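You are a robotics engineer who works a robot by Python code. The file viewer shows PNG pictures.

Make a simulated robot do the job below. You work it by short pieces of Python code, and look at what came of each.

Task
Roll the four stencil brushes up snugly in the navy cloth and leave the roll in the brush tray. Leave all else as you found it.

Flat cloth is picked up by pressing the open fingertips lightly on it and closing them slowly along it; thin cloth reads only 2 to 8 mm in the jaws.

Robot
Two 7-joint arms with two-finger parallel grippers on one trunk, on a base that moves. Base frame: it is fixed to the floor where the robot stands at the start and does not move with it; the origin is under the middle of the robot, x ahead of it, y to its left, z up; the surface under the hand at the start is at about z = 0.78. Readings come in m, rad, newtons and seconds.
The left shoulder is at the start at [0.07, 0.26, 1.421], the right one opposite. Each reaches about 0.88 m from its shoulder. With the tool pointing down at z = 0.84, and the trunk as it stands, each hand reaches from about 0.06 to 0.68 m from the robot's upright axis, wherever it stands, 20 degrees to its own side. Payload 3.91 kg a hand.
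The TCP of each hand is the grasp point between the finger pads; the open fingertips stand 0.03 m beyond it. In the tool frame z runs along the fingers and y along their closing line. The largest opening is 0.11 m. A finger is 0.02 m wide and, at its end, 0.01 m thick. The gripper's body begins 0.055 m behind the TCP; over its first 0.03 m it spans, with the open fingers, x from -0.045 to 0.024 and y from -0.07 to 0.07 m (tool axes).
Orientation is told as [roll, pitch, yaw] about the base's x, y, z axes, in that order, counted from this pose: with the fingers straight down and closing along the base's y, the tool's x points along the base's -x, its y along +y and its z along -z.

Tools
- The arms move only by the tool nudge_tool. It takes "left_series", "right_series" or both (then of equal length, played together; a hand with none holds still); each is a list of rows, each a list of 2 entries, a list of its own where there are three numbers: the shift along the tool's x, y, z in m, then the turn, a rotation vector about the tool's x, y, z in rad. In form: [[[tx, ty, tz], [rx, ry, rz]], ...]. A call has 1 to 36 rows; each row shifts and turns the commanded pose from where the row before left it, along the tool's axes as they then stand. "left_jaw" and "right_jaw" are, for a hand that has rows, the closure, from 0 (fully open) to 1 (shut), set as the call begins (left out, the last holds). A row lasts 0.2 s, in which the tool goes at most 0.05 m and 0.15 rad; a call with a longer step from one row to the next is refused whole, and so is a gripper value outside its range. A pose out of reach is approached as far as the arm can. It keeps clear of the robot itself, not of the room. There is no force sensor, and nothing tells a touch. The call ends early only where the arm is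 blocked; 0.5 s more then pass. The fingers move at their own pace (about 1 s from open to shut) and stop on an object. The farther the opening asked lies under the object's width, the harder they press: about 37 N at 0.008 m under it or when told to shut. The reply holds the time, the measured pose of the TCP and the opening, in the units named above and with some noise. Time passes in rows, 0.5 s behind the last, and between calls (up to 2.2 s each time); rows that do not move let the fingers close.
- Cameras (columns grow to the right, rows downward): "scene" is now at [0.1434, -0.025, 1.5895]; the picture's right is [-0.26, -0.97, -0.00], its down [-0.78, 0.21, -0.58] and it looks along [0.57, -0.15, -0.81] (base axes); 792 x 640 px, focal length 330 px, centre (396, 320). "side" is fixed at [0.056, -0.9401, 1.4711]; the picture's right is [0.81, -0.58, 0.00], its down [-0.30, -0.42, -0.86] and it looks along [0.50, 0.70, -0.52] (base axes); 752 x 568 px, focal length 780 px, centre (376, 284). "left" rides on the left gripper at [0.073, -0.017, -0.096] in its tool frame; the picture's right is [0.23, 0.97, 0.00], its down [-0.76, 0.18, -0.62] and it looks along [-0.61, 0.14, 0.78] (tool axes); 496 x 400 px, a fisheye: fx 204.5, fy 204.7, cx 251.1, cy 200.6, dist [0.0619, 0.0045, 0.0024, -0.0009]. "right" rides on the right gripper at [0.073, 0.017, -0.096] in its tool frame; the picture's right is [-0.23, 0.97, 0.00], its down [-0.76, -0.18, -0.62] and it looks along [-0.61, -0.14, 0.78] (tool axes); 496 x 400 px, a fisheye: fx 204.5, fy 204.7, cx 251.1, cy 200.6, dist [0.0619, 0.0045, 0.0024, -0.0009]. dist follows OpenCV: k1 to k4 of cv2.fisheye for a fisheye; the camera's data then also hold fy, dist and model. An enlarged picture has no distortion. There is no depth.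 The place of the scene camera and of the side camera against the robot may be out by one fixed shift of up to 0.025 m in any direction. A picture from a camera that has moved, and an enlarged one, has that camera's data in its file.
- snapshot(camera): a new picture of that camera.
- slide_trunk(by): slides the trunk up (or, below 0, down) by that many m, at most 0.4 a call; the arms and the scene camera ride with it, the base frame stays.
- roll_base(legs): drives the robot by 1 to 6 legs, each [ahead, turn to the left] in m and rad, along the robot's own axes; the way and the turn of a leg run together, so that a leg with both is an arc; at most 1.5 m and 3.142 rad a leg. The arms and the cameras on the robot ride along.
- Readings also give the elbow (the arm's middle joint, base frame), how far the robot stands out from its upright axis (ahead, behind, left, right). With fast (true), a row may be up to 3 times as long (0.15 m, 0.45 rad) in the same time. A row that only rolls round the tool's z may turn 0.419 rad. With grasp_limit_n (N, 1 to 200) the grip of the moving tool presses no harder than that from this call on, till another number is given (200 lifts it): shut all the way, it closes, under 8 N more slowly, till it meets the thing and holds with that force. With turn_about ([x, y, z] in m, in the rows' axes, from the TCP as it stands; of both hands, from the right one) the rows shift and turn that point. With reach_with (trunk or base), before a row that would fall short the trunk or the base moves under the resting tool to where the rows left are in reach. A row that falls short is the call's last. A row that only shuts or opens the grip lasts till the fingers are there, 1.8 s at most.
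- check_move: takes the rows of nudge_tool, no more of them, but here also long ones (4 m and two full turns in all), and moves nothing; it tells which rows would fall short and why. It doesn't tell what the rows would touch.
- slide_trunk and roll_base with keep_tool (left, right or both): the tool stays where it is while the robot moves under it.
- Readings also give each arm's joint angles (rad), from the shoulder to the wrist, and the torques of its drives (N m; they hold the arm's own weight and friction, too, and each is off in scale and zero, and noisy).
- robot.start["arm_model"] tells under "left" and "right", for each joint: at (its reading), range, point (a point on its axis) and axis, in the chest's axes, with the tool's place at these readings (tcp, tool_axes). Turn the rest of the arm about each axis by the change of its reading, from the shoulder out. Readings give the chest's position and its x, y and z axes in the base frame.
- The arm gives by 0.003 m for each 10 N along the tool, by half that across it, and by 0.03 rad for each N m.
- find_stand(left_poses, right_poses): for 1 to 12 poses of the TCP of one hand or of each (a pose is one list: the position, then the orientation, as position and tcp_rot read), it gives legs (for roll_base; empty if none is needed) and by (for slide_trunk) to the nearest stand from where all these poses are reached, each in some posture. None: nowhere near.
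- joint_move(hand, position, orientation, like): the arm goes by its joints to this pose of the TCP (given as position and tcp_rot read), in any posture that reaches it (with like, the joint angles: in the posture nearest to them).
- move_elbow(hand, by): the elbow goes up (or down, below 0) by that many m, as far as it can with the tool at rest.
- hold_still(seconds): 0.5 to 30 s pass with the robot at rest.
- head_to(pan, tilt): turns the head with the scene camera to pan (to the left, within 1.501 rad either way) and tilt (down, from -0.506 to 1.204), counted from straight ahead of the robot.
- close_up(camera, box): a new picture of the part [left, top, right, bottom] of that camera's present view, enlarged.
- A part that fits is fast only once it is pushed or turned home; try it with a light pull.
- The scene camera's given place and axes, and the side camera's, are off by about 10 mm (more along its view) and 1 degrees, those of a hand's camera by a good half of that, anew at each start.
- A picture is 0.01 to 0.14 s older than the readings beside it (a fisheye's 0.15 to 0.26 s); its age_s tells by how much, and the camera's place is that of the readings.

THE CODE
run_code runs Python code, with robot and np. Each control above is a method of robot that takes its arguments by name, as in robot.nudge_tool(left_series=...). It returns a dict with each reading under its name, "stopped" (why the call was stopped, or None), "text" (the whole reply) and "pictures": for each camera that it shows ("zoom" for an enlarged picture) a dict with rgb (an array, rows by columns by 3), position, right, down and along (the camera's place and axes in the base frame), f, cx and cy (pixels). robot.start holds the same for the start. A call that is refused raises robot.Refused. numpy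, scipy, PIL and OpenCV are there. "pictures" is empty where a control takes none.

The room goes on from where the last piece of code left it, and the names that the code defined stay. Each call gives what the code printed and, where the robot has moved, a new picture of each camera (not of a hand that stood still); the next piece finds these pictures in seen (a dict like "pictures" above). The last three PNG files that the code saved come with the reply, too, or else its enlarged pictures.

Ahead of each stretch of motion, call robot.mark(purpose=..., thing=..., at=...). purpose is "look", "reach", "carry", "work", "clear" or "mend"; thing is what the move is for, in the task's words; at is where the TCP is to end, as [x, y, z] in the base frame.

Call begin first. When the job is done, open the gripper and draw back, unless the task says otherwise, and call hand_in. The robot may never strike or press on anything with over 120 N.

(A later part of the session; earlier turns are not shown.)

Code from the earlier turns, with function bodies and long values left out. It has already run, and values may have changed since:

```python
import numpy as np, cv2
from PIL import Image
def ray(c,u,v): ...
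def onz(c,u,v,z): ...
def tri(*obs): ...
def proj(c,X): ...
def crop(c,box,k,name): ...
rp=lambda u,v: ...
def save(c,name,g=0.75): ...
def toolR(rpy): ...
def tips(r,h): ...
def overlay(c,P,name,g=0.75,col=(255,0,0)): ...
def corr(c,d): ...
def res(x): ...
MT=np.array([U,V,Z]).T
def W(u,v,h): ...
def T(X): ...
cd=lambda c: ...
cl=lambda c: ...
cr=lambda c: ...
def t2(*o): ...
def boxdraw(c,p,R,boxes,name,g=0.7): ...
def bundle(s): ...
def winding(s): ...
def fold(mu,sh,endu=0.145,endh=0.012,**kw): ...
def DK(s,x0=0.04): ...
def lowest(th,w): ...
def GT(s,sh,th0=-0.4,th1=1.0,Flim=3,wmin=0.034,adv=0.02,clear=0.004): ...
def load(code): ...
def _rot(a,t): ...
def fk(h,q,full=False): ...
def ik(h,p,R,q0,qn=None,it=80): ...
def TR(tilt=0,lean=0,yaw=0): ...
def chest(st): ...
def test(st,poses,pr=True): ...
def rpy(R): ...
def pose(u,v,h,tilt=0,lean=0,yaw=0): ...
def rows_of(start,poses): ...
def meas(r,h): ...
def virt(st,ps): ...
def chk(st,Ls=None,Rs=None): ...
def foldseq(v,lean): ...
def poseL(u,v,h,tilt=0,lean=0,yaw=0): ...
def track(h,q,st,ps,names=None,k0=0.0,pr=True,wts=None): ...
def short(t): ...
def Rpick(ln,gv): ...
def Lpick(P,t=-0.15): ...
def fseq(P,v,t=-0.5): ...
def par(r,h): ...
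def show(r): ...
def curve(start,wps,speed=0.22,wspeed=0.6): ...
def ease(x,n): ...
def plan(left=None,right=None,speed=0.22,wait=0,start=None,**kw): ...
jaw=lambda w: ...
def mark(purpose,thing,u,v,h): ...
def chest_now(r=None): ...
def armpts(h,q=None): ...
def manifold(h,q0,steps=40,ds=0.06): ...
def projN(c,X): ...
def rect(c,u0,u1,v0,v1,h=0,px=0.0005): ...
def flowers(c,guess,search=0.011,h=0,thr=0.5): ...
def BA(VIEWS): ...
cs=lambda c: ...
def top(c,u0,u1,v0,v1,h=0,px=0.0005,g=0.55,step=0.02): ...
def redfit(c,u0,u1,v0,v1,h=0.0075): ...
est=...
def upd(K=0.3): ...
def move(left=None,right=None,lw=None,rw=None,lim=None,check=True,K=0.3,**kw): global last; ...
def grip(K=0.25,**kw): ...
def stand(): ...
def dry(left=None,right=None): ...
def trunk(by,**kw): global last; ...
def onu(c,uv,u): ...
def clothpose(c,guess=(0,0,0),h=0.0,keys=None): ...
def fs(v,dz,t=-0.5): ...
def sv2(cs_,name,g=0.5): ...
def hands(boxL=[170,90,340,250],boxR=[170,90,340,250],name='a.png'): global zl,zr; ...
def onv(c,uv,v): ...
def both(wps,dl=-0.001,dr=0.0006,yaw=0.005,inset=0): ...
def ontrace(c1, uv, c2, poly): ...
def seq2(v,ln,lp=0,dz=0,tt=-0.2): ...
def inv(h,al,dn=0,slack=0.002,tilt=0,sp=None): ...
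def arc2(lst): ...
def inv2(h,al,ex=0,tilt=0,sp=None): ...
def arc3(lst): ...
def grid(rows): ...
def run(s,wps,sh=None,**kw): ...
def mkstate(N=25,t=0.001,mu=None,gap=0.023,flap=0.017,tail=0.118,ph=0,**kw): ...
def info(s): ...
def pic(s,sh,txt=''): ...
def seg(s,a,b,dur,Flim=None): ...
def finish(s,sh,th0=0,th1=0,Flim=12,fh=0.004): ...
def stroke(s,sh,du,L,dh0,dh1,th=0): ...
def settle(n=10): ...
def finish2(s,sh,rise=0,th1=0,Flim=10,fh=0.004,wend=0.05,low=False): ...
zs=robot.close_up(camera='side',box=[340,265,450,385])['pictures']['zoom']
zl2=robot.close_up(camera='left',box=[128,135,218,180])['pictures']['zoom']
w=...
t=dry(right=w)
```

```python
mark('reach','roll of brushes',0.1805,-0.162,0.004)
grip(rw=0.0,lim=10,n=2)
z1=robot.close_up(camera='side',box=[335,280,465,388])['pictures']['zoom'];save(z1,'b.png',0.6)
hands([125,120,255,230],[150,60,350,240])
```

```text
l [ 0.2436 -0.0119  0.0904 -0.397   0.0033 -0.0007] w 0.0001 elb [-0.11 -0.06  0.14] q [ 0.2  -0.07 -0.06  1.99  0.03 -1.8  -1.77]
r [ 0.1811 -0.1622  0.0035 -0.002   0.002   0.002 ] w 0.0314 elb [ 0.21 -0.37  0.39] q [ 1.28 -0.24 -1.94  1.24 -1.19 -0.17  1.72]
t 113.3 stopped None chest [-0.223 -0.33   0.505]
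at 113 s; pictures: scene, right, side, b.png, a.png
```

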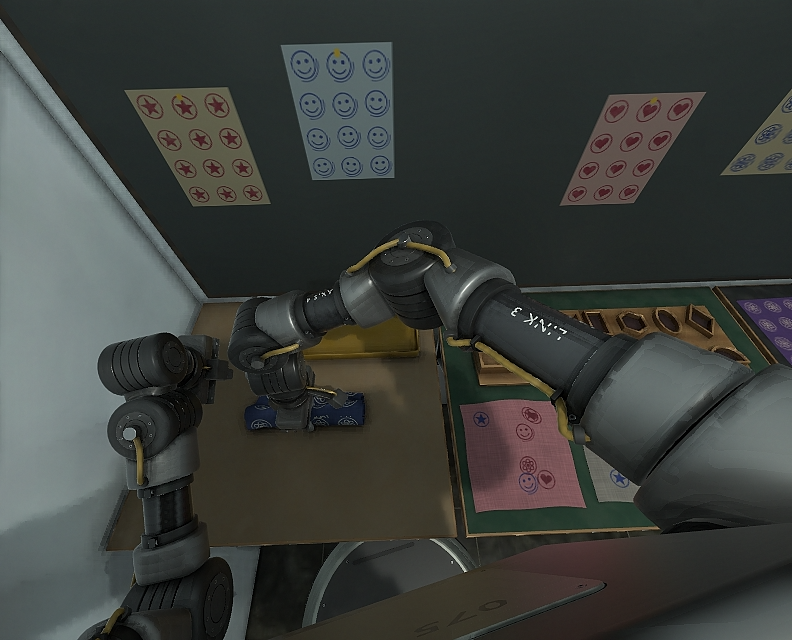

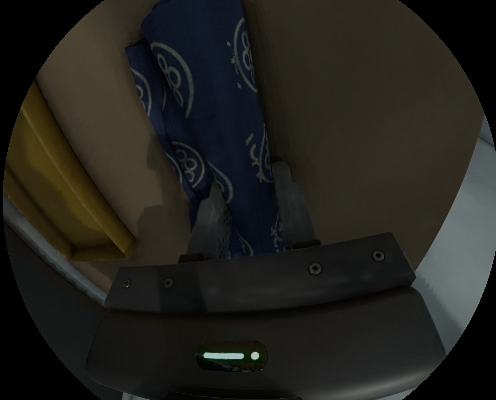

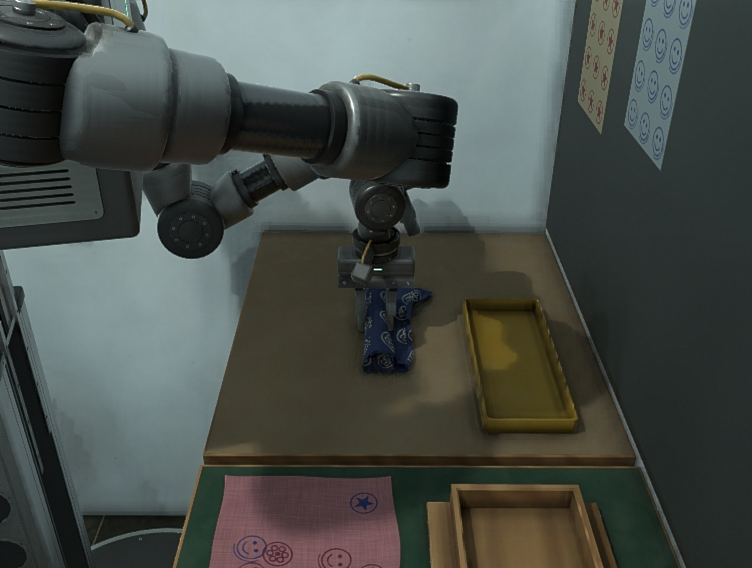

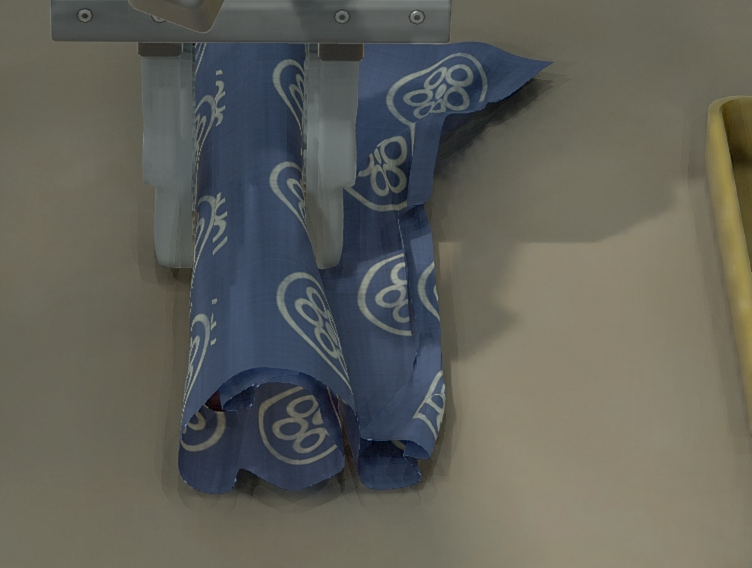

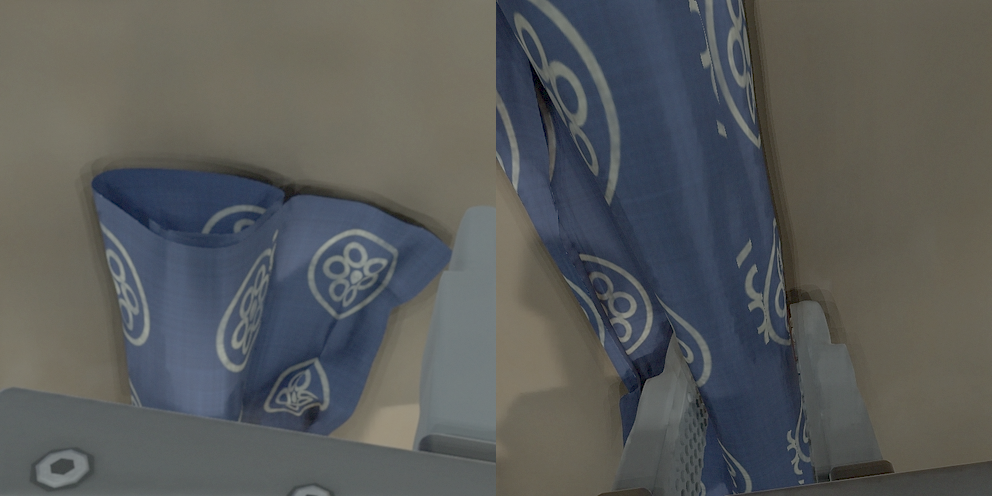

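```python
zs=robot.close_up(camera='side',box=[355,330,425,383])['pictures']['zoom'];save(zs,'a.png',0.45)
zc=robot.close_up(camera='scene',box=[235,370,375,445])['pictures']['zoom'];save(zc,'b.png',0.6)
zr2=robot.close_up(camera='right',box=[110,0,330,260])['pictures']['zoom'];save(zr2,'c.png',0.55)
S_=cd(z1)
for p in[(180,460),(185,410),(215,385),(265,368),(315,380),(345,400),(358,440),(360,485),(420,480),(432,455),(200,490),(237,470),(290,490),(345,470)]:print(p,np.round(onv(S_,p,-0.277),4))
```

```text
(180, 460) [ 0.1621 -0.277   0.0136]
(185, 410) [ 0.1635 -0.277   0.0303]
(215, 385) [ 0.1715 -0.277   0.0386]
(265, 368) [ 0.1847 -0.277   0.0443]
(315, 380) [ 0.1981 -0.277   0.0405]
(345, 400) [ 0.2062 -0.277   0.0339]
(358, 440) [ 0.2099 -0.277   0.0206]
(360, 485) [ 0.2108 -0.277   0.0054]
(420, 480) [ 0.2269 -0.277   0.0072]
(432, 455) [ 0.2299 -0.277   0.0157]
(200, 490) [ 0.1675 -0.277   0.0035]
(237, 470) [ 0.1775 -0.277   0.0103]
(290, 490) [ 0.1918 -0.277   0.0036]
(345, 470) [ 0.2066 -0.277   0.0105]
at 113 s; pictures: a.png, b.png, c.png
```

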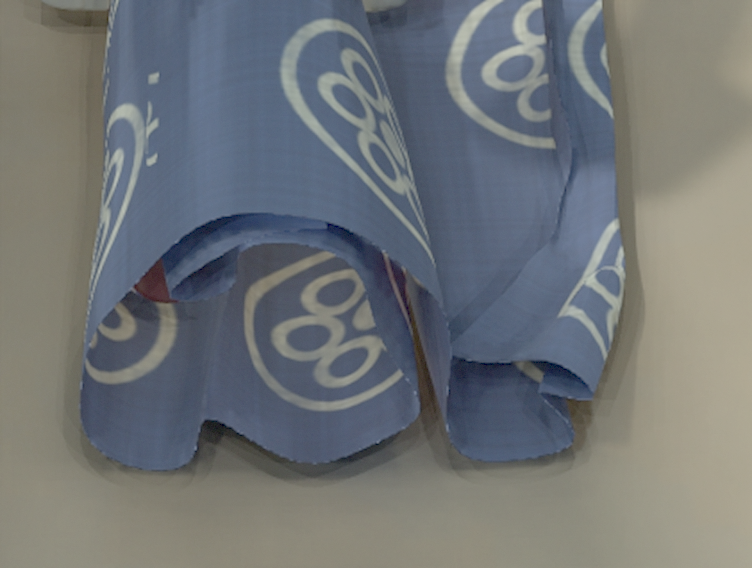

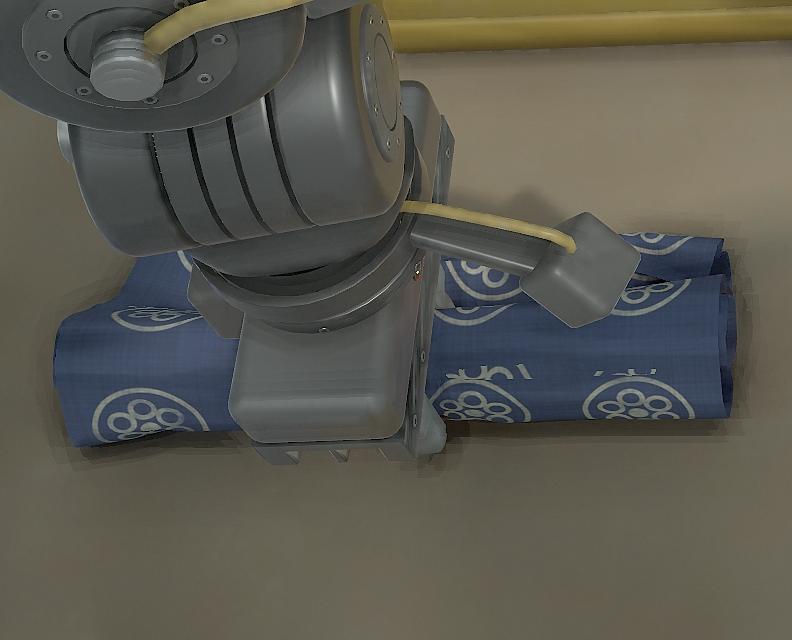

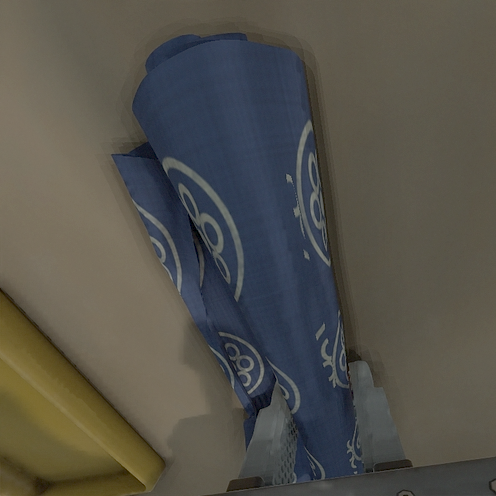

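```python
za=robot.close_up(camera='side',box=[382,348,404,366])['pictures']['zoom']
zb=robot.close_up(camera='scene',box=[340,394,368,410])['pictures']['zoom']
zc2=robot.close_up(camera='right',box=[160,60,215,150])['pictures']['zoom']
def boost(z,g=0.5,k=1.0):return np.clip(255*(z['rgb']/255.*k)**g,0,255).astype(np.uint8)
Image.fromarray(boost(za,0.6,2.0)).save('a.png');Image.fromarray(boost(zb,0.6,2)).save('b.png');Image.fromarray(boost(zc2,0.6,2)).save('c.png')
```

```text
at 113 s; pictures: a.png, b.png, c.png
```

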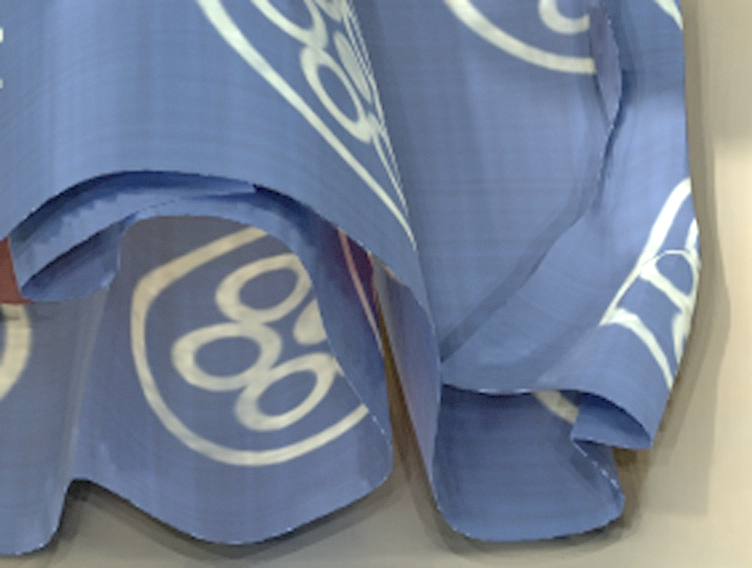

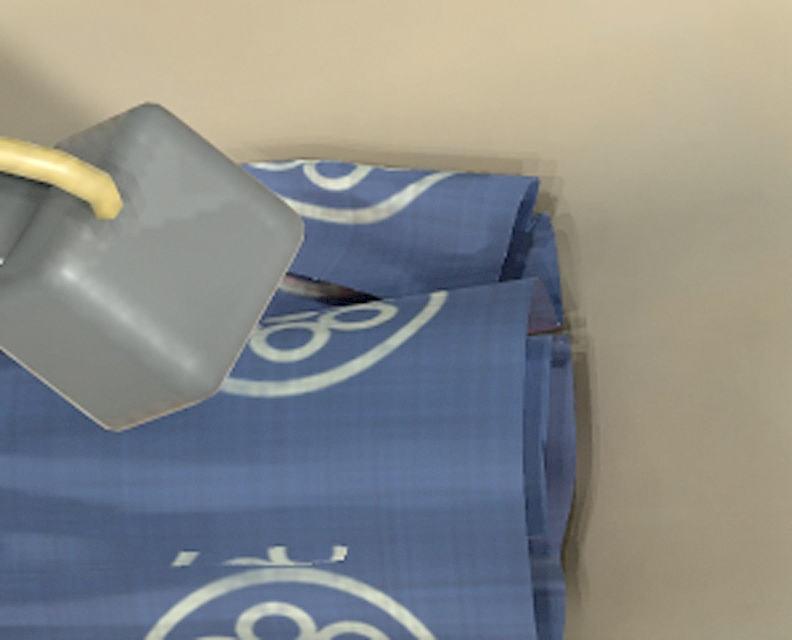

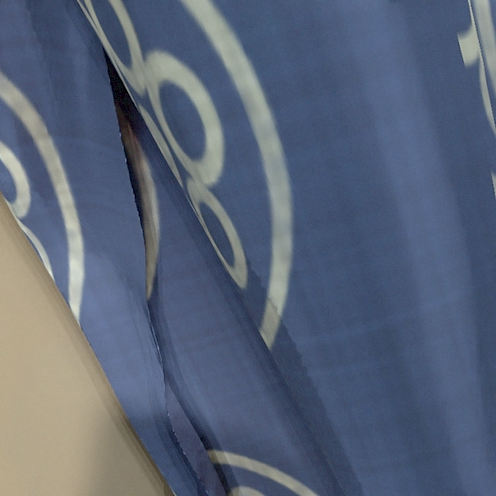

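```python
mark('carry','roll of brushes to the brush tray',0.38,-0.254,0.008)
move(right=[(0.1805,-0.162,0.018,0,0,0,0.03),(0.183,-0.166,0.05,0,0,0,0.06),(0.197,-0.19,0.074,0,0,0,0.09),(0.225,-0.23,0.08,0,0,0,0.10)],speed=0.1)
z1=robot.close_up(camera='side',box=[345,240,505,400])['pictures']['zoom'];save(z1,'b.png',0.6)
zc=robot.close_up(camera='scene',box=[240,320,420,440])['pictures']['zoom'];save(zc,'c.png',0.65)
hands([140,150,300,260],[110,0,340,260])
```

```text
rows 11
l [ 0.2437 -0.0118  0.0903 -0.397   0.0022 -0.0002] w 0.0001 elb [-0.11 -0.06  0.14] q [ 0.2  -0.07 -0.06  1.99  0.03 -1.8  -1.77]
r [ 0.2239 -0.2314  0.0793 -0.002   0.004   0.002 ] w 0.0314 elb [ 0.26 -0.45  0.46] q [ 1.47 -0.02 -1.91  1.57 -1.23 -0.1   1.81]
t 116.0 stopped None chest [-0.223 -0.33   0.505]
at 116 s; pictures: scene, right, side, b.png, c.png, a.png
```

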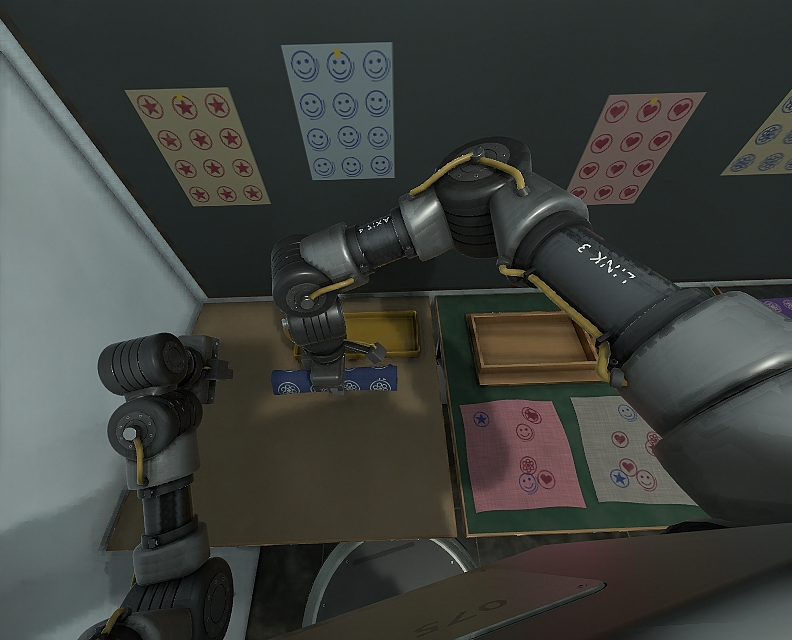

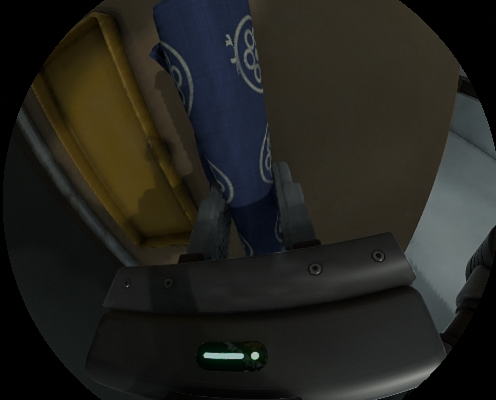

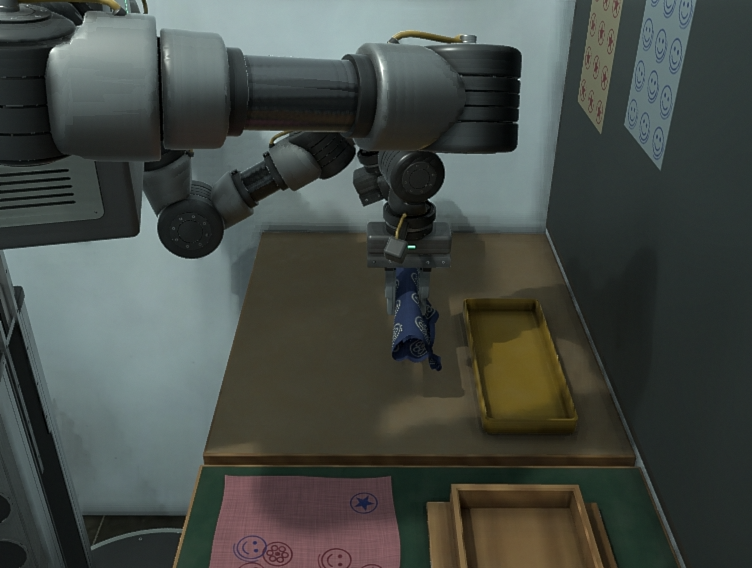

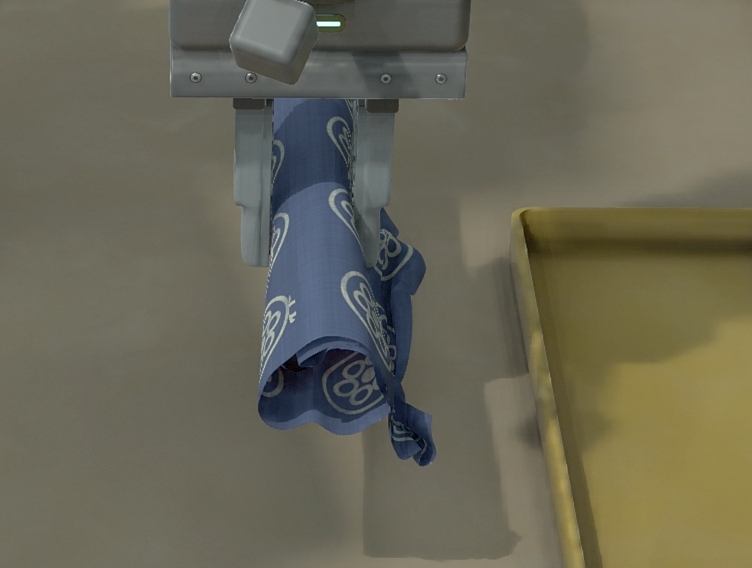

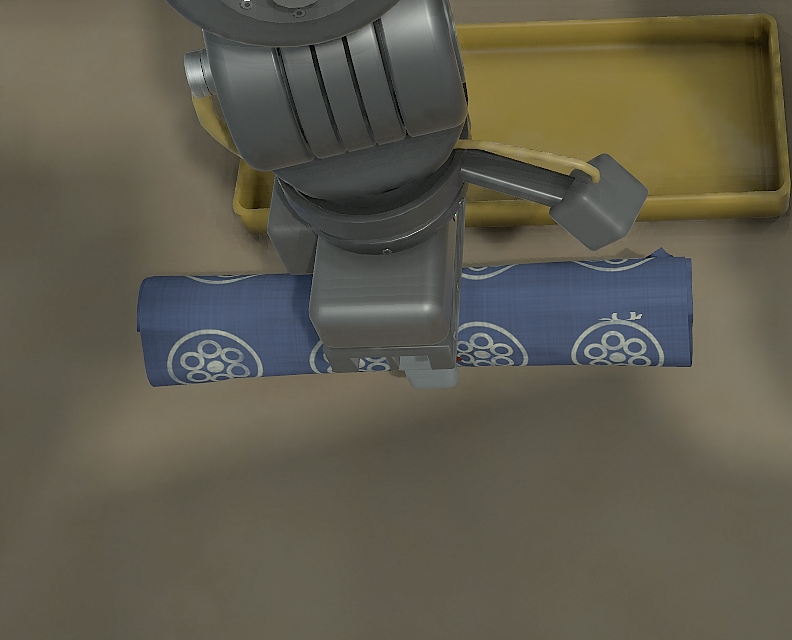

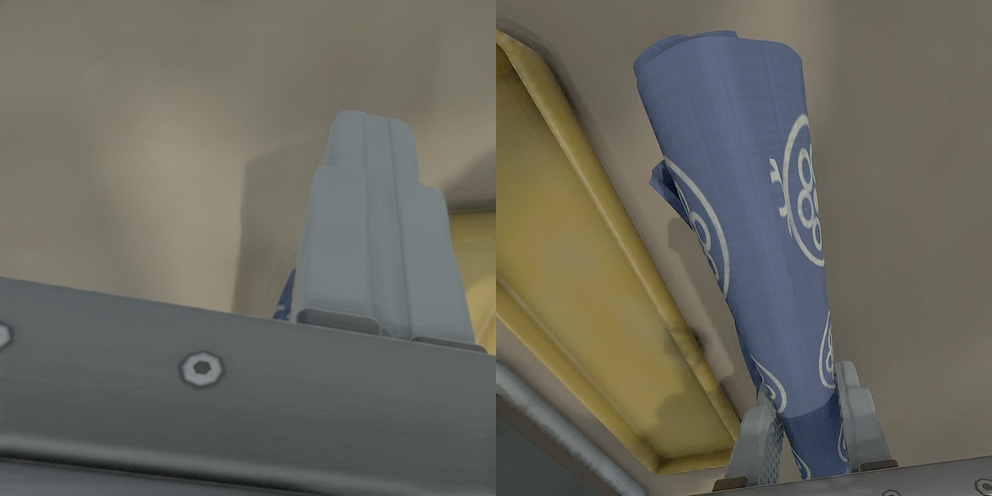

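```python
S_=cd(z1);C_=cs(zc)
for p in[(260,410),(285,428),(345,433),(330,336),(385,370),(390,420),(400,457),(428,463),(430,415)]:print(p,np.round(onv(S_,p,-0.347),4))
for p in[(143,278),(150,385),(690,258),(692,365)]:
    print(p,[np.round(T(onz(C_,p,0.779+h)),4) if False else None for h in(0.1,)] and '',end=' ')
    pp,d=ray(C_,*p);pp=T(pp);d=MT.T@d;print(np.round(pp+d*(0.097-pp[2])/d[2],4))
zs=robot.close_up(camera='side',box=[380,290,460,385])['pictures']['zoom'];save(zs,'a.png',0.5)
zc3=robot.close_up(camera='scene',box=[325,380,365,405])['pictures']['zoom'];save(zc3,'b.png',0.6)
zl3=robot.snapshot(camera='left')['pictures']['left'];save(zl3,'c.png',0.55)
```

```text
(260, 410) [ 0.2014 -0.347   0.0867]
(285, 428) [ 0.2107 -0.347   0.0786]
(345, 433) [ 0.2327 -0.347   0.0765]
(330, 336) [ 0.2259 -0.347   0.1197]
(385, 370) [ 0.2462 -0.347   0.1049]
(390, 420) [ 0.2489 -0.347   0.0825]
(400, 457) [ 0.2533 -0.347   0.0656]
(428, 463) [ 0.2638 -0.347   0.0629]
(430, 415) [ 0.2634 -0.347   0.0849]
(143, 278)  [ 0.2466 -0.1007  0.097 ]
(150, 385)  [ 0.1952 -0.1133  0.097 ]
(690, 258)  [ 0.2475 -0.3461  0.097 ]
(692, 365)  [ 0.1959 -0.3453  0.097 ]
at 116 s; pictures: a.png, b.png, c.png
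```

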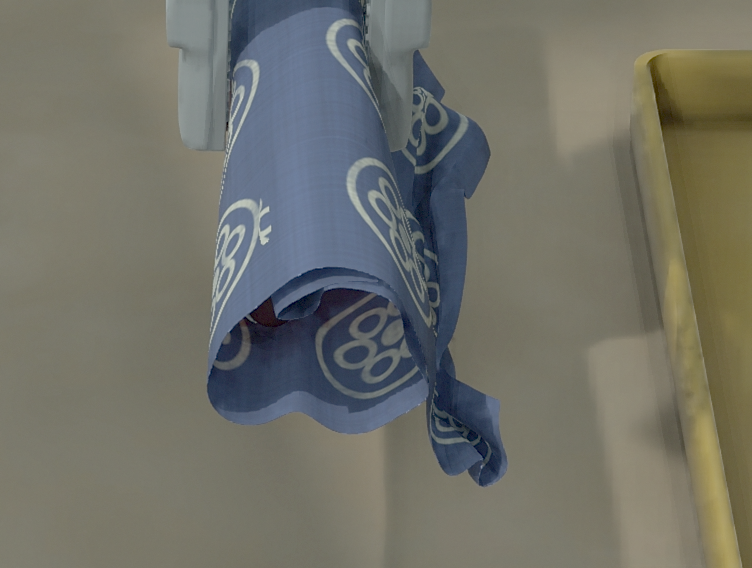

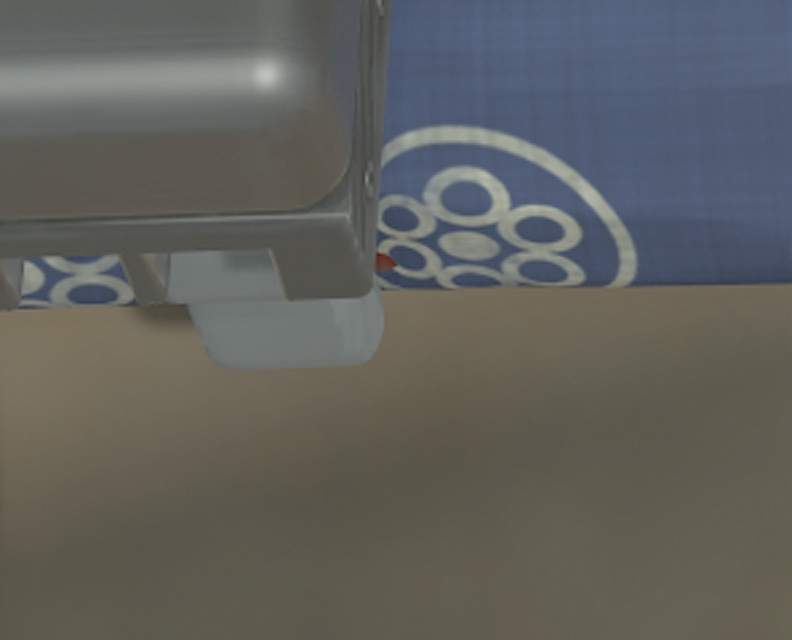

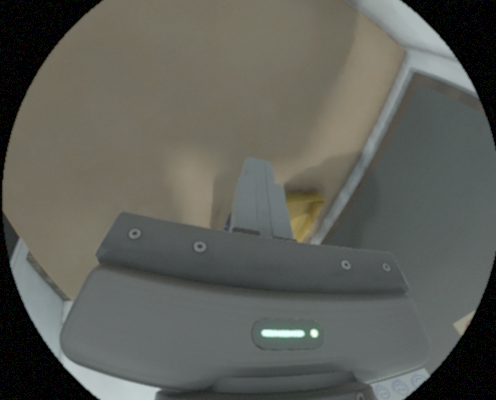

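```python
mark('carry','roll of brushes to the brush tray',0.391,-0.258,0.0095)
w=[(0.268,-0.254,0.066,0,0,0),(0.305,-0.258,0.046,0,0,0,0.10),(0.337,-0.258,0.041,0,0,0,0.08),(0.356,-0.258,0.033,0,0,0,0.06),(0.363,-0.258,0.0185,0,0,0,0.045),(0.374,-0.258,0.0118,0,0,0,0.035),(0.391,-0.258,0.0095,0,0,0,0.035)]
f,_=curve(est['right'],w,0.12);print(np.round([f(x)[[0,2]] for x in np.linspace(0,1,18)],4).tolist())
move(right=w,speed=0.12)
z1=robot.close_up(camera='side',box=[440,290,600,440])['pictures']['zoom'];save(z1,'a.png',0.55)
zc=robot.close_up(camera='scene',box=[280,290,430,380])['pictures']['zoom'];save(zc,'b.png',0.65)
zr2=robot.close_up(camera='right',box=[110,0,370,270])['pictures']['zoom'];save(zr2,'c.png',0.55)
```

```text
[[0.2247, 0.0798], [0.2422, 0.0752], [0.2588, 0.0696], [0.2744, 0.0629], [0.2891, 0.0537], [0.3032, 0.0465], [0.317, 0.0439], [0.3303, 0.0423], [0.3416, 0.0398], [0.3516, 0.036], [0.3575, 0.031], [0.3604, 0.0235], [0.3637, 0.0177], [0.3685, 0.0141], [0.3738, 0.0119], [0.3792, 0.0107], [0.385, 0.0098], [0.391, 0.0095]]
rows 16
l [ 0.2436 -0.0119  0.0904 -0.397   0.0033 -0.0007] w 0.0001 elb [-0.11 -0.06  0.14] q [ 0.2  -0.07 -0.06  1.99  0.03 -1.8  -1.77]
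r [ 0.3921 -0.2578  0.0088  0.      0.004   0.002 ] w 0.0315 elb [ 0.23 -0.41  0.4 ] q [ 1.34 -0.14 -2.13  0.63 -1.06  0.27  1.14]
t 119.7 stopped None chest [-0.223 -0.331  0.505]
at 120 s; pictures: scene, right, side, a.png, b.png, c.png
```

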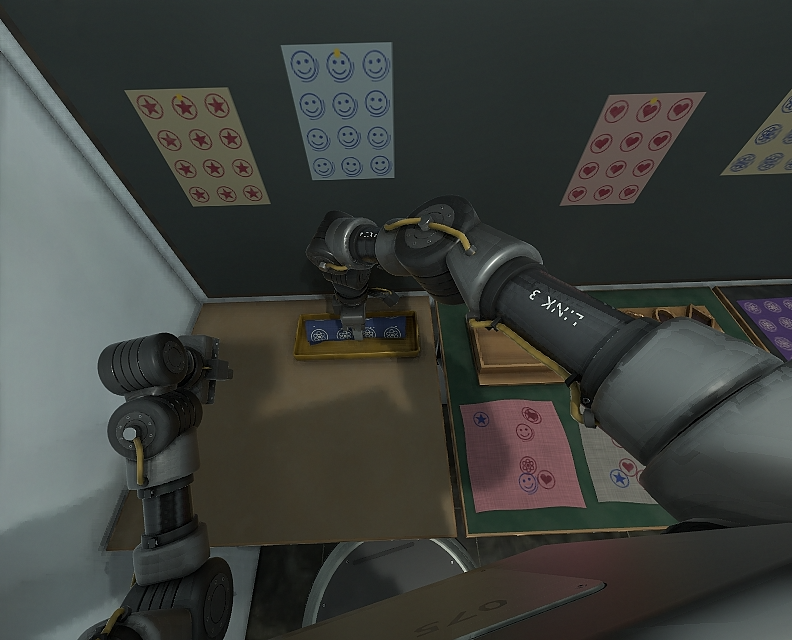

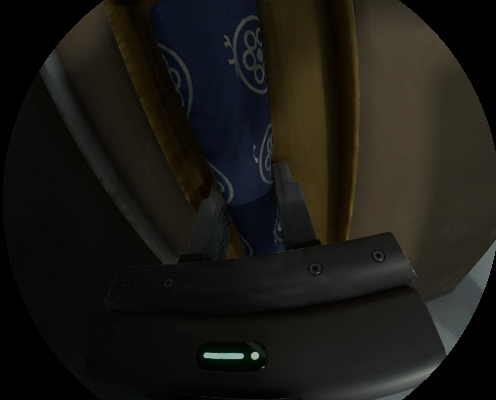

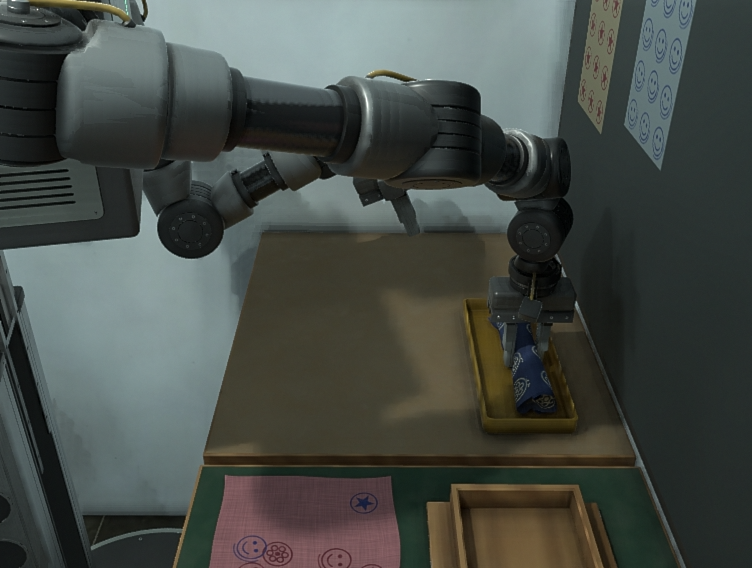

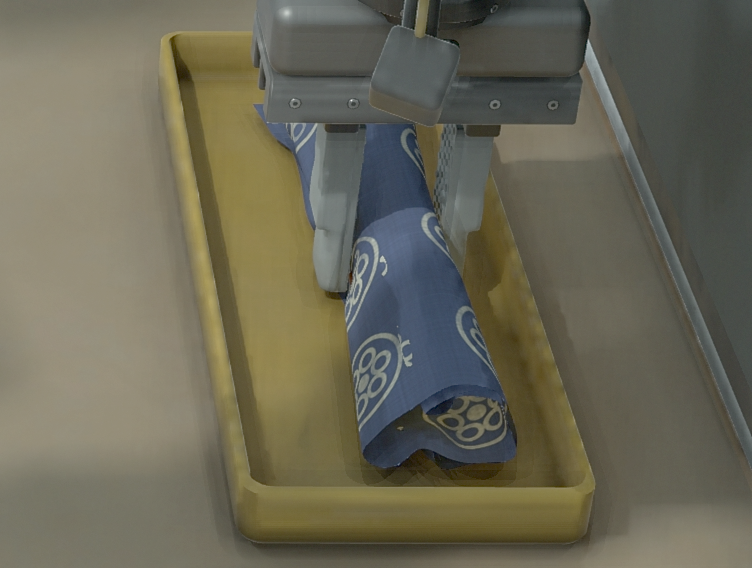

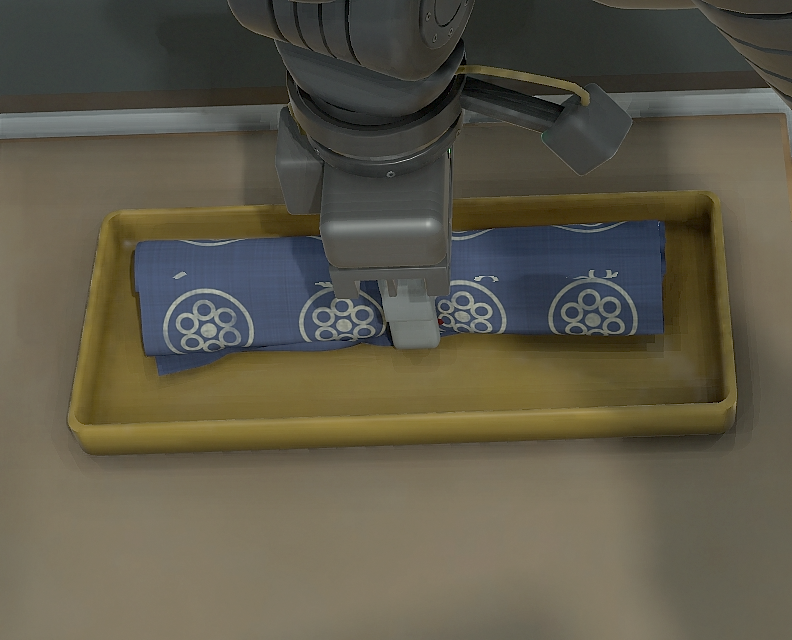

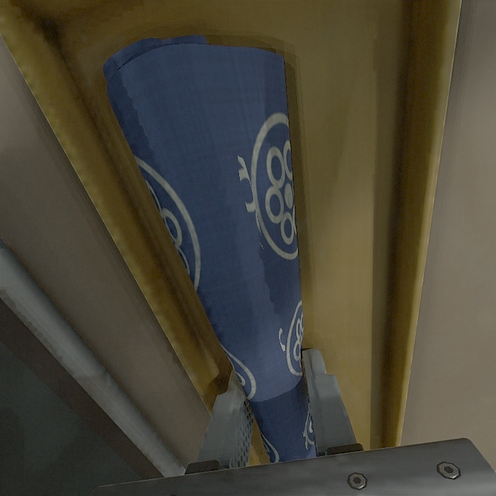

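```python
mark('clear','roll of brushes',0.391,-0.258,0.008)
move(right=[(0.3905,-0.258,0.008,0,0,0,0.01)],rw=0.041,speed=0.02)
z1=robot.close_up(camera='side',box=[470,310,590,430])['pictures']['zoom'];save(z1,'a.png',0.55)
zc=robot.close_up(camera='scene',box=[280,290,430,380])['pictures']['zoom'];save(zc,'b.png',0.65)
zr2=robot.close_up(camera='right',box=[110,0,370,270])['pictures']['zoom'];save(zr2,'c.png',0.55)
```

```text
rows 2
l [ 0.2437 -0.012   0.0904 -0.397   0.0033 -0.0007] w 0.0001 elb [-0.11 -0.06  0.14] q [ 0.2  -0.07 -0.06  1.99  0.03 -1.8  -1.77]
r [ 0.3903 -0.2577  0.0078  0.      0.002   0.002 ] w 0.0411 elb [ 0.24 -0.41  0.4 ] q [ 1.34 -0.14 -2.13  0.64 -1.06  0.26  1.14]
t 120.8 stopped None chest [-0.223 -0.331  0.505]
at 121 s; pictures: scene, right, side, a.png, b.png, c.png
```

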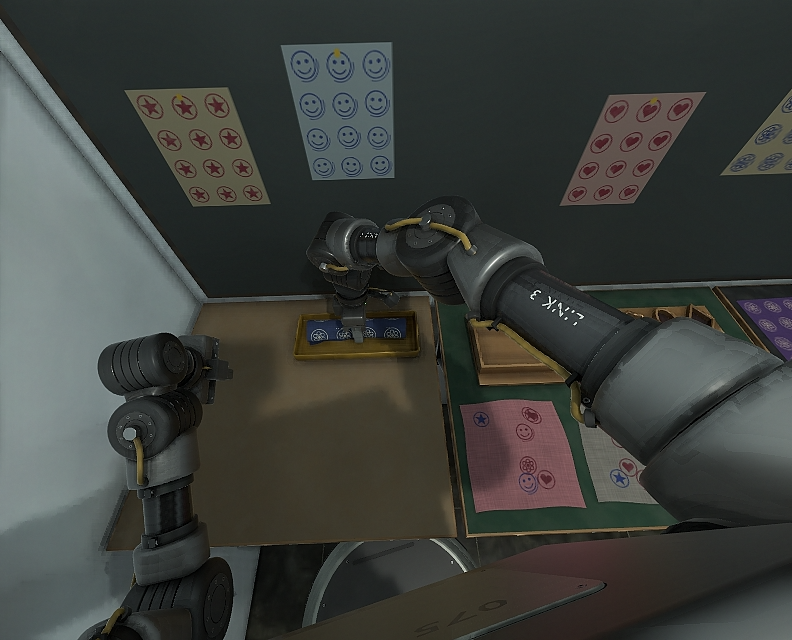

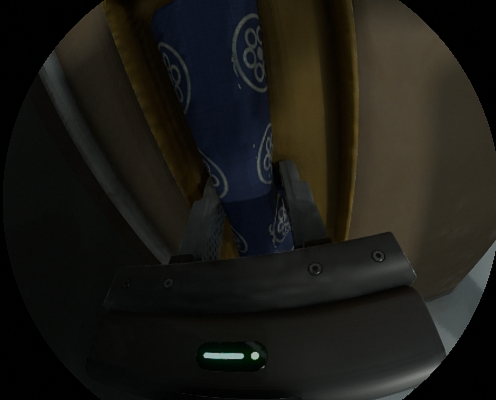

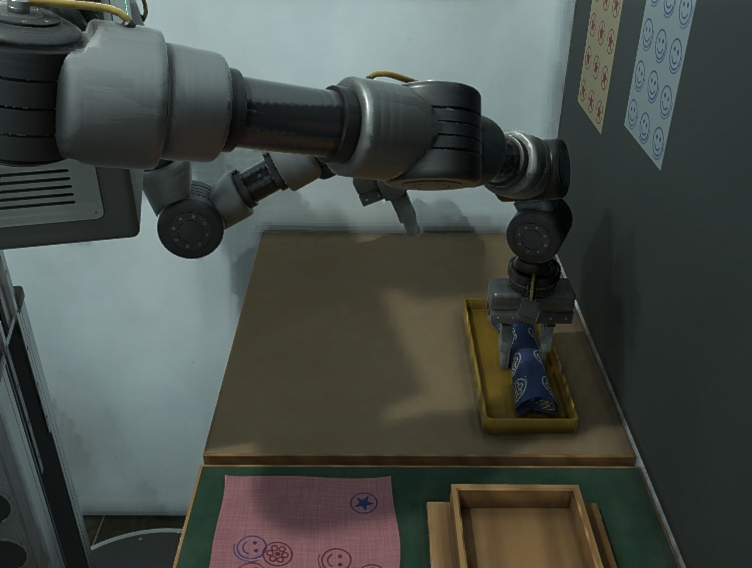

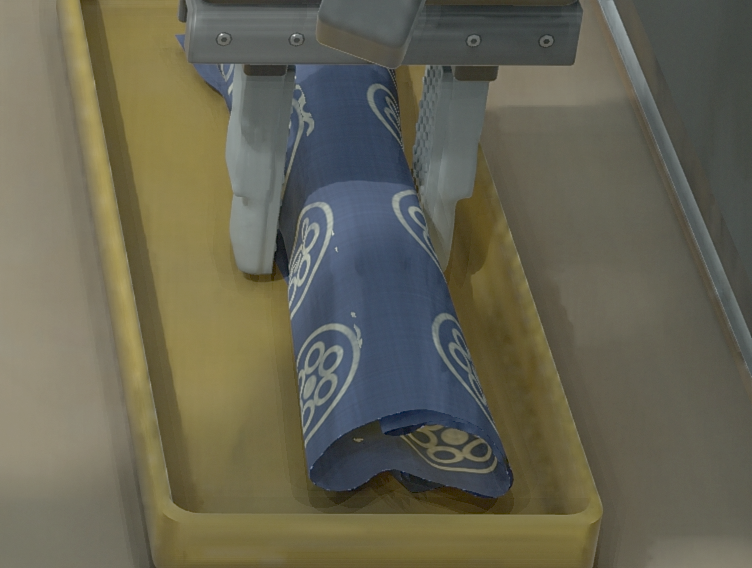

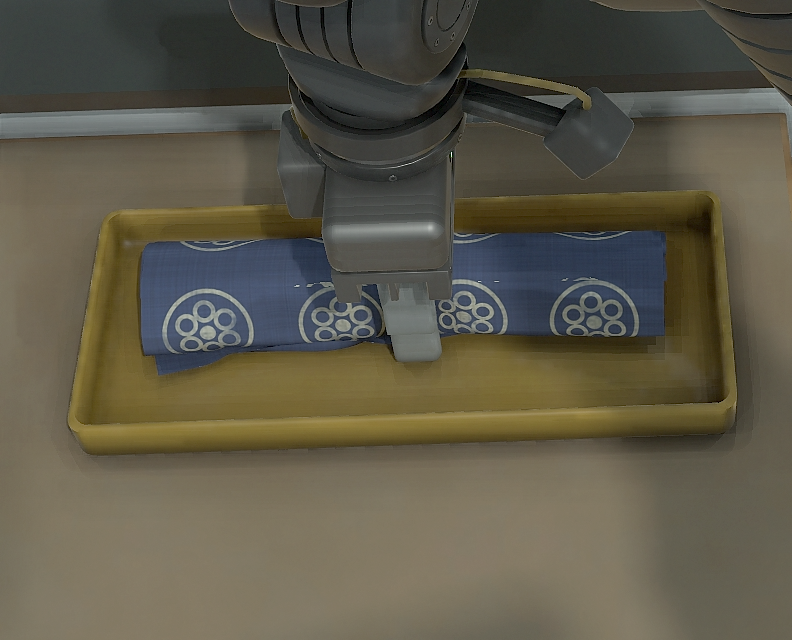

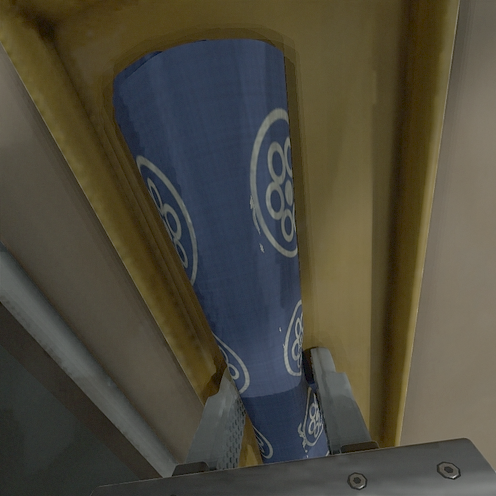

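```python
mark('clear','roll of brushes',0.382,-0.258,0.078)
move(right=[(0.3905,-0.258,0.025,0,0,0,0.04),(0.389,-0.258,0.052,0,0,0,0.08),(0.380,-0.258,0.078,0,0,0,0.1)],rw=0.055,speed=0.1,wait=1)
z1=robot.close_up(camera='side',box=[455,290,605,430])['pictures']['zoom'];save(z1,'a.png',0.55)
zc=robot.close_up(camera='scene',box=[280,290,430,380])['pictures']['zoom'];save(zc,'b.png',0.65)
zr2=robot.close_up(camera='right',box=[110,0,370,270])['pictures']['zoom'];save(zr2,'c.png',0.55)
```

```text
rows 8
l [ 0.2437 -0.012   0.0903 -0.397   0.0022 -0.0002] w 0.0001 elb [-0.11 -0.07  0.14] q [ 0.19 -0.07 -0.06  1.99  0.03 -1.79 -1.77]
r [ 0.3791 -0.2574  0.078   0.      0.004   0.002 ] w 0.0555 elb [ 0.26 -0.45  0.46] q [ 1.49 -0.04 -2.03  0.97 -1.14  0.19  1.29]
t 123.1 stopped None chest [-0.223 -0.33   0.504]
at 123 s; pictures: scene, right, side, a.png, b.png, c.png
```

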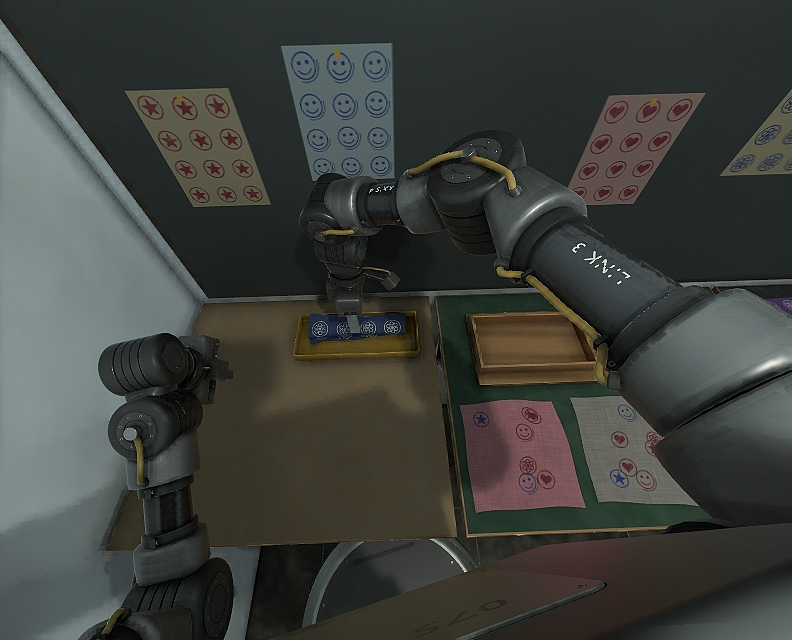

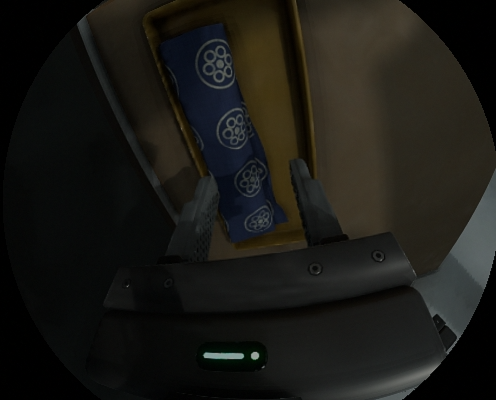

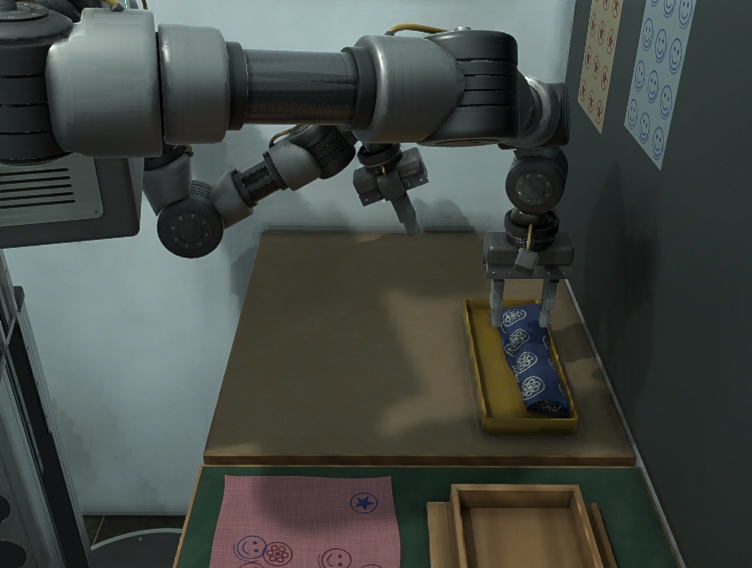

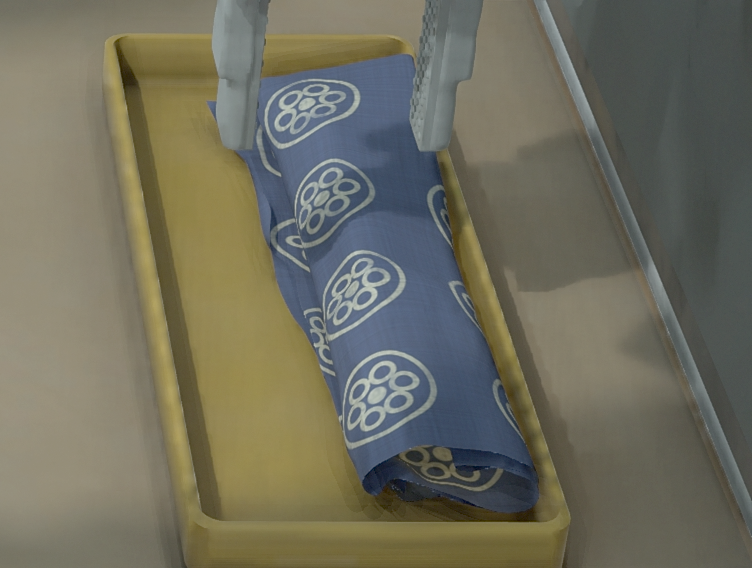

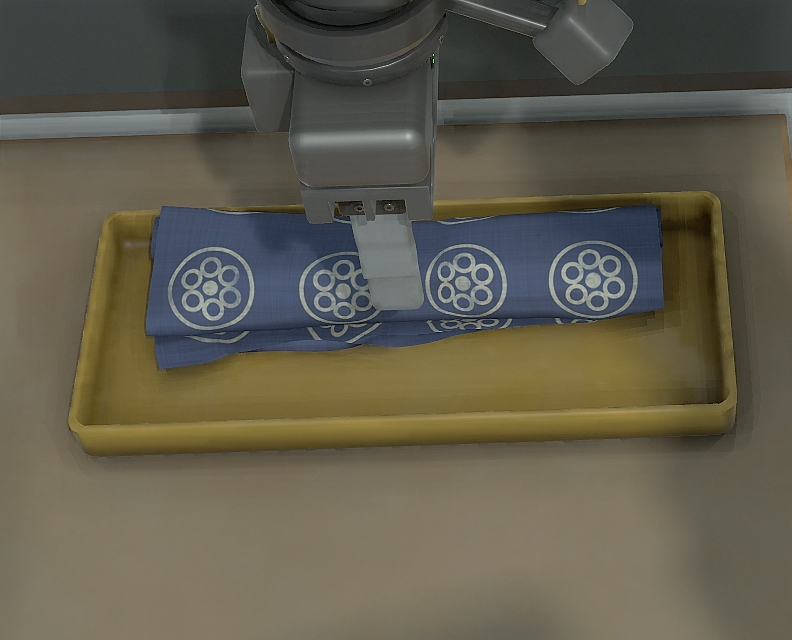

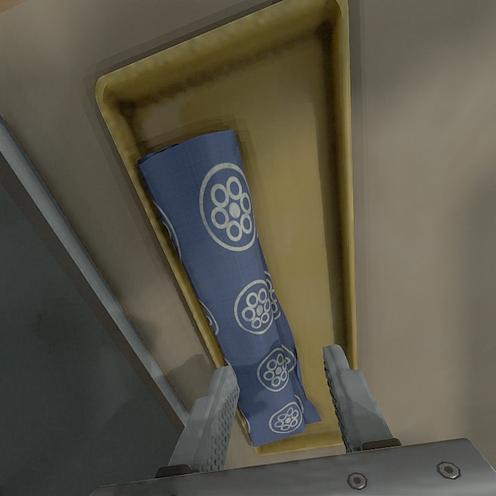

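```python
zs=robot.close_up(camera='side',box=[512,380,578,426])['pictures']['zoom'];save(zs,'a.png',0.42)
zr3=robot.close_up(camera='right',box=[140,10,320,255])['pictures']['zoom']
R_=cr(zr3);C_=cs(zc)
a=top(R_,0.34,0.45,-0.40,-0.11,h=0.006,px=0.00035);b=top(R_,0.34,0.45,-0.40,-0.11,h=0.022,px=0.00035);c=top(C_,0.34,0.45,-0.40,-0.11,h=0.006,px=0.00035)
Image.fromarray(np.vstack([a,b,c])).save('b.png')
zr4=robot.close_up(camera='right',box=[195,130,300,250])['pictures']['zoom'];save(zr4,'c.png',0.5)
```

```text
at 123 s; pictures: a.png, b.png, c.png
```

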